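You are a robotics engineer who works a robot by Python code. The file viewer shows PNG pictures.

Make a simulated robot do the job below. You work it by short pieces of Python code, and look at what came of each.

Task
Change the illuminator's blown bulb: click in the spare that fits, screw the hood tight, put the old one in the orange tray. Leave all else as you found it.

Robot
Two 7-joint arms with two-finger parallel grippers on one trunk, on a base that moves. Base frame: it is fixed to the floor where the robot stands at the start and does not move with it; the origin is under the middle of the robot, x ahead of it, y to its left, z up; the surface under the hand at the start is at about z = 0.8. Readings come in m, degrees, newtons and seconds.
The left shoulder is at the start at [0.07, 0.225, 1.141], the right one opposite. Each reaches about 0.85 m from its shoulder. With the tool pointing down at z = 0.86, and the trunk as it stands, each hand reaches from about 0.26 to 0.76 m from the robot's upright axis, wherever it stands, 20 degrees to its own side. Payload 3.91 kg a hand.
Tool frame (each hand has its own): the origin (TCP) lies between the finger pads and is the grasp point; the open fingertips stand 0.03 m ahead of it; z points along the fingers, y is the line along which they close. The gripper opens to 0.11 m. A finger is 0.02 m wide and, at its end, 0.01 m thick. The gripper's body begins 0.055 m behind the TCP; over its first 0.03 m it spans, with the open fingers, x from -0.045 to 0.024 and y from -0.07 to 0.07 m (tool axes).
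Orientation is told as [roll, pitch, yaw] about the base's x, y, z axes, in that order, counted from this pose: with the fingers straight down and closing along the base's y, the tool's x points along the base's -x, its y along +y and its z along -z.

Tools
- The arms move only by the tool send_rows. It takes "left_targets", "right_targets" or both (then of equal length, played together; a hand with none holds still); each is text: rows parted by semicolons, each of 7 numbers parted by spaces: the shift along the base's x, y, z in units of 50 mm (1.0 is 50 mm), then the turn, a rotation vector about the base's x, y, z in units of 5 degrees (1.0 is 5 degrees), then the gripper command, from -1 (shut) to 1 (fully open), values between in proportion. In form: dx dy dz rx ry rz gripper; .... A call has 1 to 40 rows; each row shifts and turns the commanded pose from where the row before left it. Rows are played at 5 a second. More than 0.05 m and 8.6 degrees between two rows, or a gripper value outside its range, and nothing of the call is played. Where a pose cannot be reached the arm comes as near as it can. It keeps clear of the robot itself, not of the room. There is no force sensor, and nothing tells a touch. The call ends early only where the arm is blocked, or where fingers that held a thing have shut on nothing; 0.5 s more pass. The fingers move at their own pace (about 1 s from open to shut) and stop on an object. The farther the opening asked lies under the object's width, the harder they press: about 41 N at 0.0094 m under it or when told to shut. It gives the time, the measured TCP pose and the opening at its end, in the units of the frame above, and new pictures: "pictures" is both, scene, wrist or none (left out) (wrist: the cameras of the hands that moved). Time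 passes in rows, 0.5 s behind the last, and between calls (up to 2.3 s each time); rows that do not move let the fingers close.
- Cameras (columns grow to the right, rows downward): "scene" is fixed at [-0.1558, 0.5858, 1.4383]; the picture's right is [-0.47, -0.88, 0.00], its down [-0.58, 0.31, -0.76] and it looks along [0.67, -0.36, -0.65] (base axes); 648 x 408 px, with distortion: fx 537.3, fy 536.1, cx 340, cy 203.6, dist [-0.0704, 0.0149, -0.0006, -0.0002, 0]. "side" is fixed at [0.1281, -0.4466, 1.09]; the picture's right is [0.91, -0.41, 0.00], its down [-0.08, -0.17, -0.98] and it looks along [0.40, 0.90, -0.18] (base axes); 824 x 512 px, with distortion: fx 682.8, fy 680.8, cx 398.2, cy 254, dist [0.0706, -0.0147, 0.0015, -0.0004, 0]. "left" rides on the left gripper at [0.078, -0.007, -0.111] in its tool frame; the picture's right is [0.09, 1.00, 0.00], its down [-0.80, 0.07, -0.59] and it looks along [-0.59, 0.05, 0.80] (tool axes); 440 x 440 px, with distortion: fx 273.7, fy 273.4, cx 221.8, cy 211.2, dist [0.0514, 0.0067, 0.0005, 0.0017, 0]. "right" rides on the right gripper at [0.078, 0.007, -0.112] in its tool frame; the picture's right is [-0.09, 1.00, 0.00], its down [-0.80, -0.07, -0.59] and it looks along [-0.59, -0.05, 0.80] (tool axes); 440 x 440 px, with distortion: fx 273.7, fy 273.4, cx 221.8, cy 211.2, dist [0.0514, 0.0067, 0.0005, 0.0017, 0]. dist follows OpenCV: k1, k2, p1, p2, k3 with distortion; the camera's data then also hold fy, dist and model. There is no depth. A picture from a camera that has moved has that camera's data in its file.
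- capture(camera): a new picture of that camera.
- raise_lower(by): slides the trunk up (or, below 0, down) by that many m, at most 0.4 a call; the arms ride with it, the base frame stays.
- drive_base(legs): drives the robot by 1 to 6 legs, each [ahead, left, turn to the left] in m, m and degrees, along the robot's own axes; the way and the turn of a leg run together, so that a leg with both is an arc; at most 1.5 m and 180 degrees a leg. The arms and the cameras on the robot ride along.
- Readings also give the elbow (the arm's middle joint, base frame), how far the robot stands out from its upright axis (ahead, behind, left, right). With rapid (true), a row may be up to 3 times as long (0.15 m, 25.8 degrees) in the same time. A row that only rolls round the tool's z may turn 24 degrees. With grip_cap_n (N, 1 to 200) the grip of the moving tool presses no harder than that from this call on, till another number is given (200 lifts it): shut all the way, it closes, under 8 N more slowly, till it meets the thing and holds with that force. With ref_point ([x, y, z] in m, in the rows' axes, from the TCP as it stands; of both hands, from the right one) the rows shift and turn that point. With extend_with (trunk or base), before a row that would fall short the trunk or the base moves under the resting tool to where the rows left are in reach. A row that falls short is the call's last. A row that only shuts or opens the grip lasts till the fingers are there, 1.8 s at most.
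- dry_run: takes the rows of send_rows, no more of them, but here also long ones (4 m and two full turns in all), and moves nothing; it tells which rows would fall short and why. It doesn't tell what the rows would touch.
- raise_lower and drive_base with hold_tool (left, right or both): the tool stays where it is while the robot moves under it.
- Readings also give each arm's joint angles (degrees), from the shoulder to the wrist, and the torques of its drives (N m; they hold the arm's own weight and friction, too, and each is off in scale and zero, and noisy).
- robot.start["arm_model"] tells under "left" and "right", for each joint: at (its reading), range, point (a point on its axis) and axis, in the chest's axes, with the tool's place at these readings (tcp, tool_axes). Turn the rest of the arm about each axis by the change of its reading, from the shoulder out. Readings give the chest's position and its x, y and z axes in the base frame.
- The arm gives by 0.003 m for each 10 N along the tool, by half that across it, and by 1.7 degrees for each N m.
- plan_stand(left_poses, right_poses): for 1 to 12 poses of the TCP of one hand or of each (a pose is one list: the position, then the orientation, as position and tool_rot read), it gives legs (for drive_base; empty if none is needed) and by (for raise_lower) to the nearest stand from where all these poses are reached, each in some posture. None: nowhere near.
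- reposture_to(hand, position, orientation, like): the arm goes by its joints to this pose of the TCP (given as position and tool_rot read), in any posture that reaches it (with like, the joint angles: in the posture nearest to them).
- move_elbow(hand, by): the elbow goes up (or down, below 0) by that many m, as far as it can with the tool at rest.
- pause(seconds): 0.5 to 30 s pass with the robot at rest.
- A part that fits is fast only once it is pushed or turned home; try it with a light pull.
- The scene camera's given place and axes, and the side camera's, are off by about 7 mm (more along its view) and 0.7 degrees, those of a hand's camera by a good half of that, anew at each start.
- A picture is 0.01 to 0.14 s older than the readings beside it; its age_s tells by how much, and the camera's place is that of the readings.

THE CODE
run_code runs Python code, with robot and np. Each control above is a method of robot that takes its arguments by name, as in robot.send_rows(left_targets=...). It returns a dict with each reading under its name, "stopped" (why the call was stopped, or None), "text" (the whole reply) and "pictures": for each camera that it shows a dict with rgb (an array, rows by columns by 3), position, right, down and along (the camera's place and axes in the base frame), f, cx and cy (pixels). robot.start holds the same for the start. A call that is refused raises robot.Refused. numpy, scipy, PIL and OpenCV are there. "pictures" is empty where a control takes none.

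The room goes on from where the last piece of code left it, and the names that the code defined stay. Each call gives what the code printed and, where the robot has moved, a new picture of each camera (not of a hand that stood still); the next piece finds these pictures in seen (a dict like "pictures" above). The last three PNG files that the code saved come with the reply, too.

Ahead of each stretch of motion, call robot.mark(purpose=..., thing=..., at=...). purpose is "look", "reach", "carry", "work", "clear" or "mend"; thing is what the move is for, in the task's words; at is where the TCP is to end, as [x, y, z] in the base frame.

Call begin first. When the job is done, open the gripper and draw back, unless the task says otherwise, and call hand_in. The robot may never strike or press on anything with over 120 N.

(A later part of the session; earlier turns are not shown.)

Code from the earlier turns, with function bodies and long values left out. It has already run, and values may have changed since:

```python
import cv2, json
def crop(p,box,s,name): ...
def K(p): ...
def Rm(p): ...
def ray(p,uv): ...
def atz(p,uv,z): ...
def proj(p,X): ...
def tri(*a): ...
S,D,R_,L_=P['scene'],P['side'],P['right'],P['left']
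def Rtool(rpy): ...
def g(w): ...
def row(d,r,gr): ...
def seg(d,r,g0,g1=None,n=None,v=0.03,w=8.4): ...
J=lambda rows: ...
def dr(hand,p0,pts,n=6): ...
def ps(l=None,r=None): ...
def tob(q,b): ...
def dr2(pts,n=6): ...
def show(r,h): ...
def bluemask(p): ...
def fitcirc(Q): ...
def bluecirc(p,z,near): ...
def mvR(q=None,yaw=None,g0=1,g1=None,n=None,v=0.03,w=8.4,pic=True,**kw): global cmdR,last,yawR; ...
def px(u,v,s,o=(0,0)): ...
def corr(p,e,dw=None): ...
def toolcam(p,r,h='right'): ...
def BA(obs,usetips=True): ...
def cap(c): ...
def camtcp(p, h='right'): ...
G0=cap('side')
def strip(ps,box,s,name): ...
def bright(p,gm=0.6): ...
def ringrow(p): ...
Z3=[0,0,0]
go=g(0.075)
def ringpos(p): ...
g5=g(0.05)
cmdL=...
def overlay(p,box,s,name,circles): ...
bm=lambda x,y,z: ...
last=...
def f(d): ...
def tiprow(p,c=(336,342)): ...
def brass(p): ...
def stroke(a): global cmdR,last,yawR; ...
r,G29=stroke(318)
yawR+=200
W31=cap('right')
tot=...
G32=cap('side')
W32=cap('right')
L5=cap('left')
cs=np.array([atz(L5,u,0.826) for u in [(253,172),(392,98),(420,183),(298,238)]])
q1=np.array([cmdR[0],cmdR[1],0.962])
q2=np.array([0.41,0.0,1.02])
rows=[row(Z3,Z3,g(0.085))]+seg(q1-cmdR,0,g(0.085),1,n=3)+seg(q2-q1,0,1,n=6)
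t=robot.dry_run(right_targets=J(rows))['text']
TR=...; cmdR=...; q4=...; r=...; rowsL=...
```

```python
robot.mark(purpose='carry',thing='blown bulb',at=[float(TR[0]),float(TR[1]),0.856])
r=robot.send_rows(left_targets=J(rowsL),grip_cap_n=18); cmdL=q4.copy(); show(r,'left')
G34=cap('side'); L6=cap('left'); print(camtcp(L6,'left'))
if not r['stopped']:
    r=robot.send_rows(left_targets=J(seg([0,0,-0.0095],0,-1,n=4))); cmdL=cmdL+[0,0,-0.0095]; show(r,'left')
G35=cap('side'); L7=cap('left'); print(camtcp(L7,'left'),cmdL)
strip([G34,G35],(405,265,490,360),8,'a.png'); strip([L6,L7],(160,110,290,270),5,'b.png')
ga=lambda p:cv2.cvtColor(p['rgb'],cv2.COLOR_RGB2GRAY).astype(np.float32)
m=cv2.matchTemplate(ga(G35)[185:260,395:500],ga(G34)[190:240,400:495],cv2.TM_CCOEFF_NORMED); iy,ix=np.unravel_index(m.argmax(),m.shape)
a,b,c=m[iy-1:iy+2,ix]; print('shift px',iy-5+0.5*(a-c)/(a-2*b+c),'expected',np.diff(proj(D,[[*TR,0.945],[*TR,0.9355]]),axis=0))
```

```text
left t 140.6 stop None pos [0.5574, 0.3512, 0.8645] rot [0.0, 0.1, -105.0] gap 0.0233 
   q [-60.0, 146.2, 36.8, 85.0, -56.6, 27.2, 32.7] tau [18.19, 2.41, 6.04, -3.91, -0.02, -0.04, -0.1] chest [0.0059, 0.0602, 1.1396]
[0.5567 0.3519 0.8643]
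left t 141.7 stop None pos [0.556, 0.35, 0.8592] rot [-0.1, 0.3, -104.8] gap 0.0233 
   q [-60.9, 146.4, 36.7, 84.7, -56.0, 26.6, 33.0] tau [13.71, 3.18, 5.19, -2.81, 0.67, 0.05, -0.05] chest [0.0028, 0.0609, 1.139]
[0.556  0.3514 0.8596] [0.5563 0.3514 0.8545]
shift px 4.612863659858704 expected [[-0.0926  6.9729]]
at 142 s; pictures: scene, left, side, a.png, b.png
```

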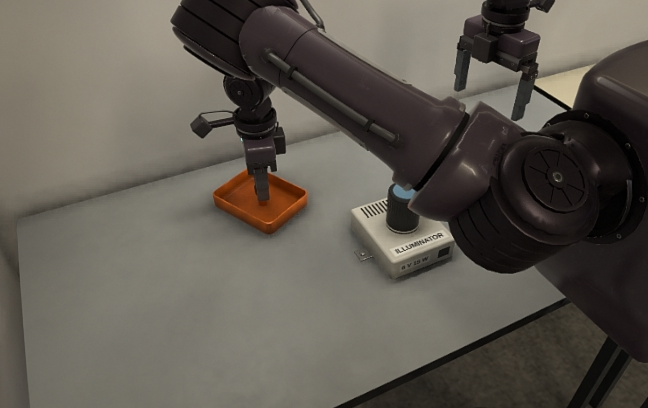

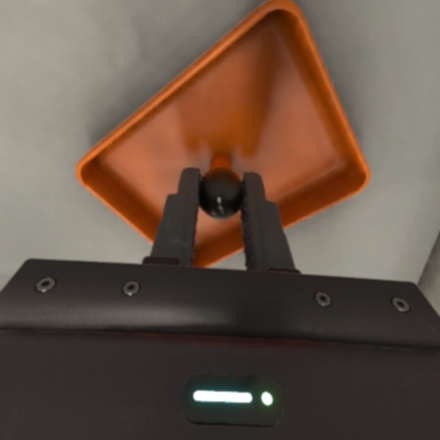

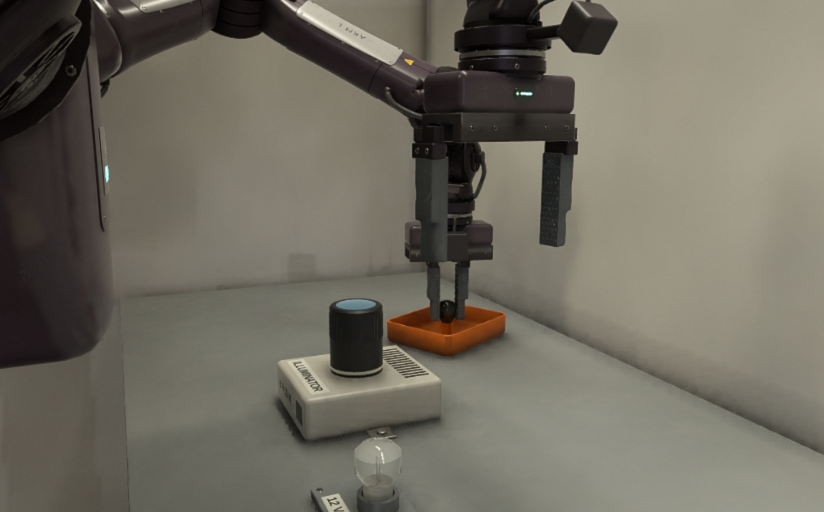

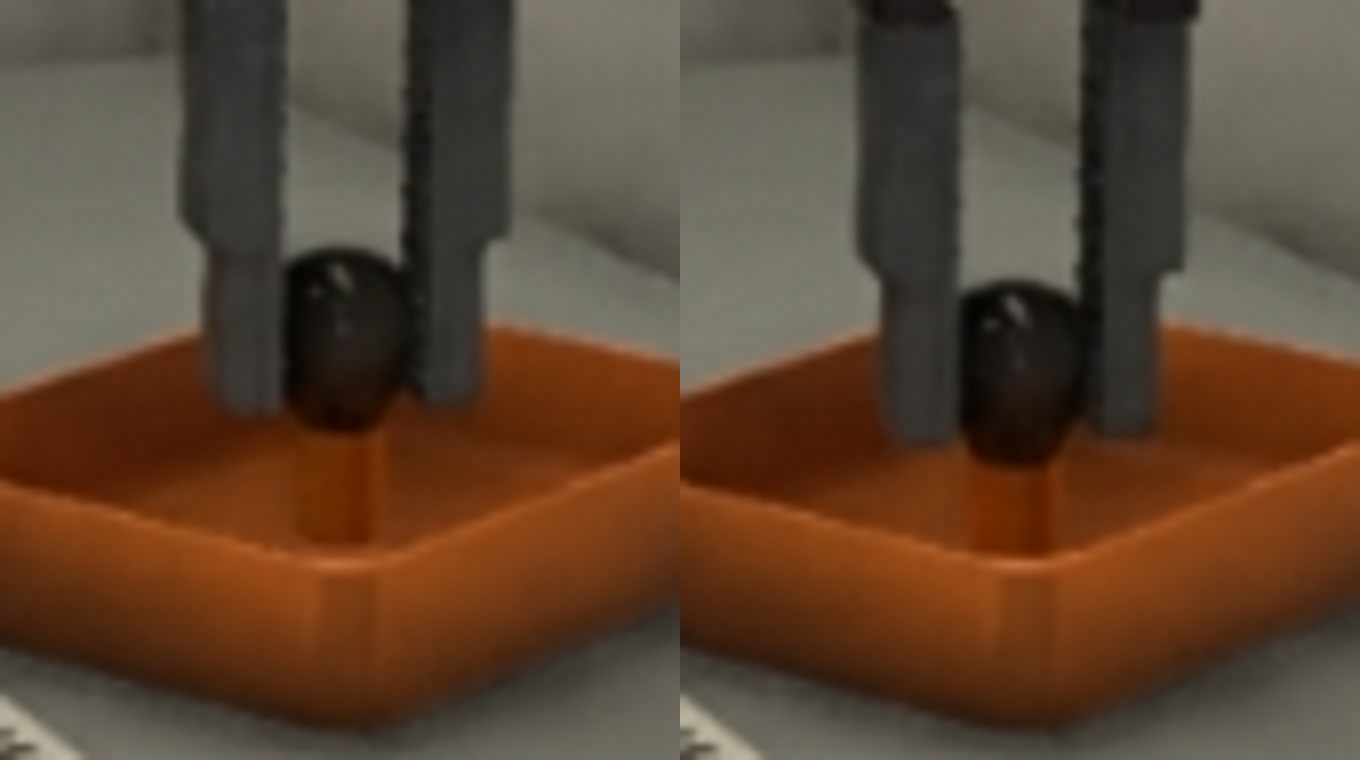

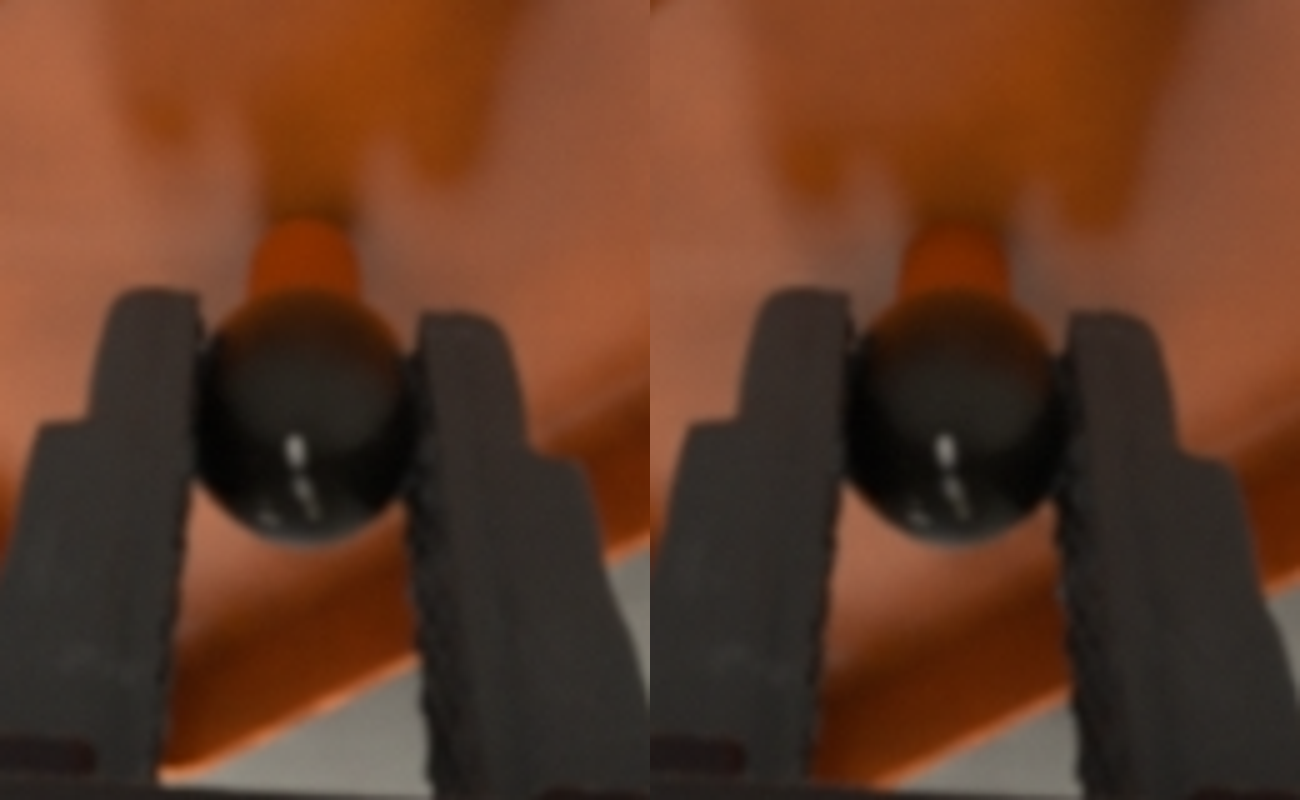

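```python
qE=np.array([0.48,0.41,1.02])
robot.mark(purpose='clear',thing='blown bulb',at=qE.tolist())
rows=seg([0,0,0.0034],0,-1,n=2)+[row(Z3,Z3,g5)]+seg([0,0,0.06],0,g5,g(0.07),n=3)+seg(qE-cmdL-[0,0,0.0634],0,g(0.07),1,n=5)
t=robot.dry_run(left_targets=J(rows))['text']; print(t)
if t.startswith('every'):
    r=robot.send_rows(left_targets=J(rows)); cmdL=qE; show(r,'left'); show(r,'right')
G36=cap('side'); strip([D,G36],(260,280,520,512),3,'a.png'); print(ringpos(G36))
S36=cap('scene'); strip([S,S36],(200,150,470,290),3,'b.png')
```

```text
every row is in reach
left t 144.8 stop None pos [0.4759, 0.4116, 1.0207] rot [0.2, 0.1, -105.1] gap 0.1101 
   q [-28.9, 134.6, 29.4, 99.3, -74.5, 35.8, 22.0] tau [12.44, 7.24, 6.68, -4.57, -0.02, -0.01, -0.12] chest [0.0036, 0.0605, 1.1389]
right t 144.8 stop None pos [0.4099, -0.0005, 1.0203] rot [0.3, 0.2, 99.9] gap 0.1096 
   q [136.4, 22.2, -114.5, 112.0, -69.1, 37.5, 77.5] tau [13.26, 0.77, 5.91, -4.83, -0.06, 0.04, -0.12] chest [0.0036, 0.0605, 1.1389]
371.52
at 145 s; pictures: scene, left, side, a.png, b.png
```

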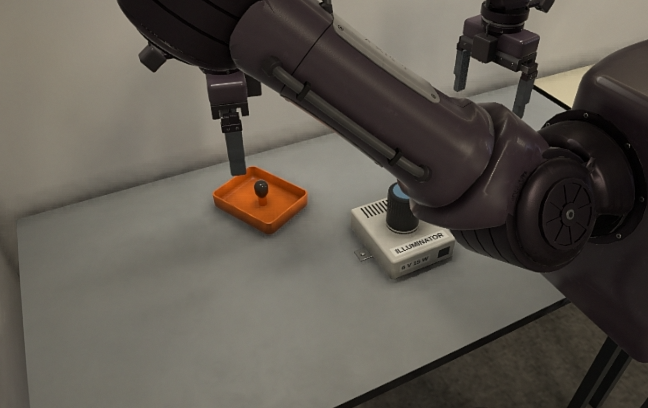

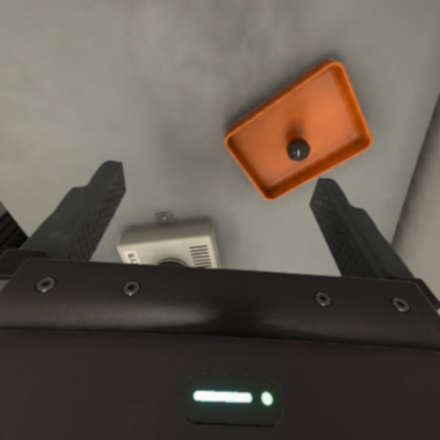

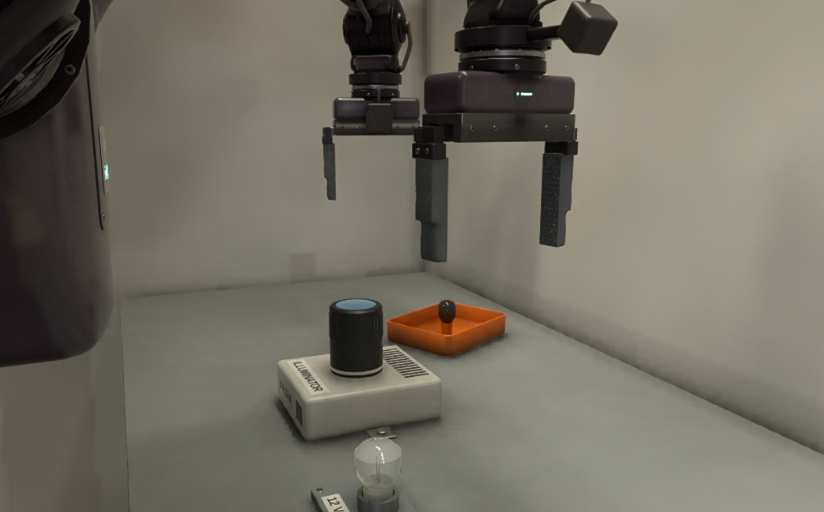

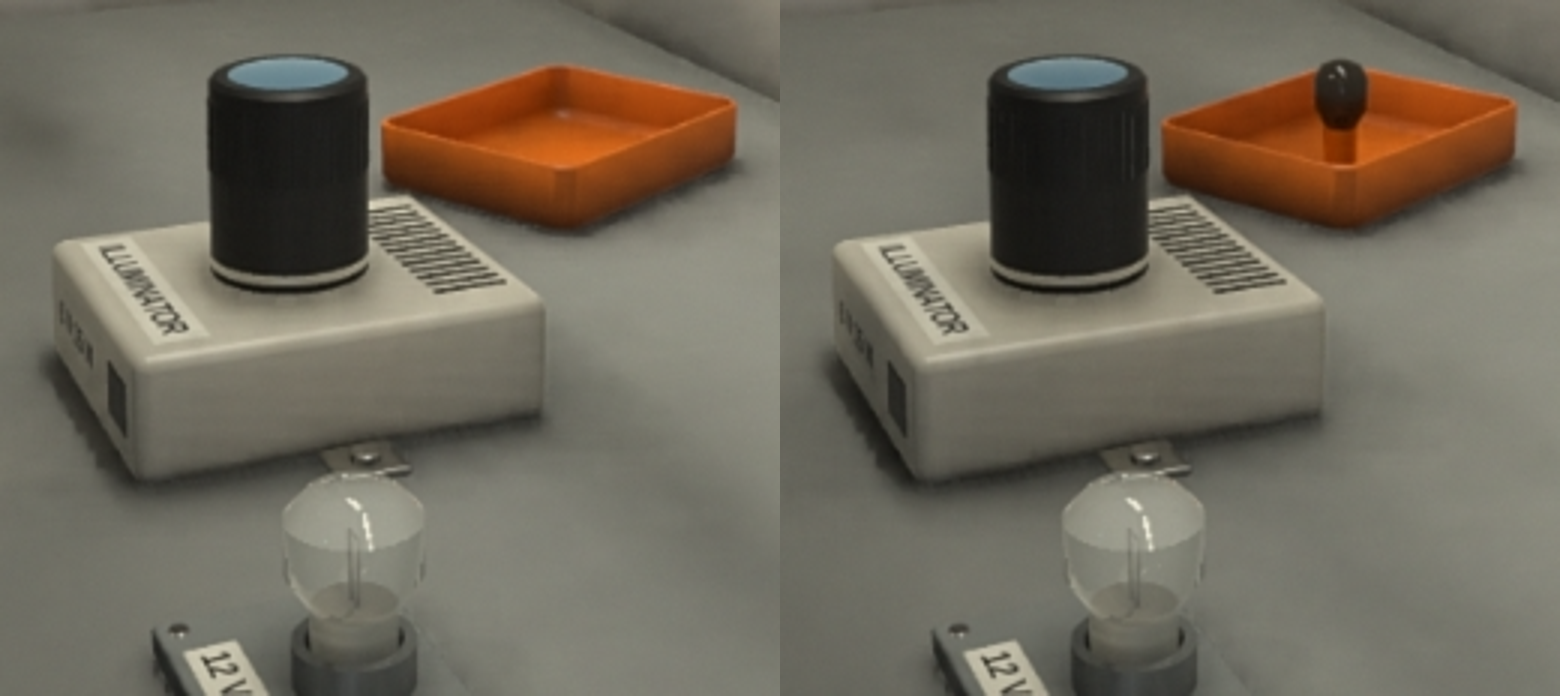

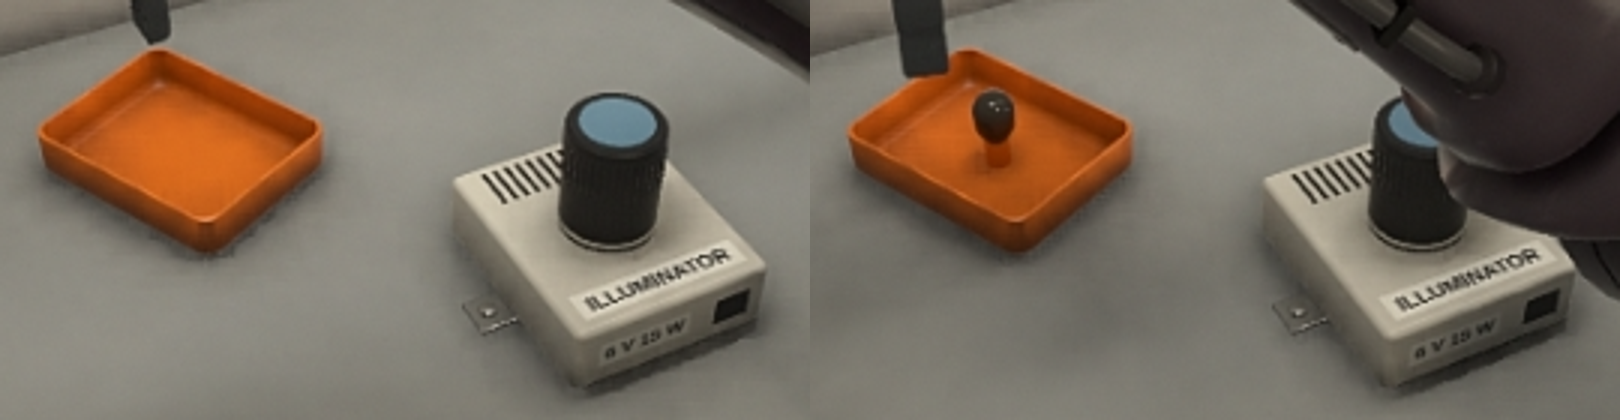

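Request:
hand_in()

```text
Handed in.
```

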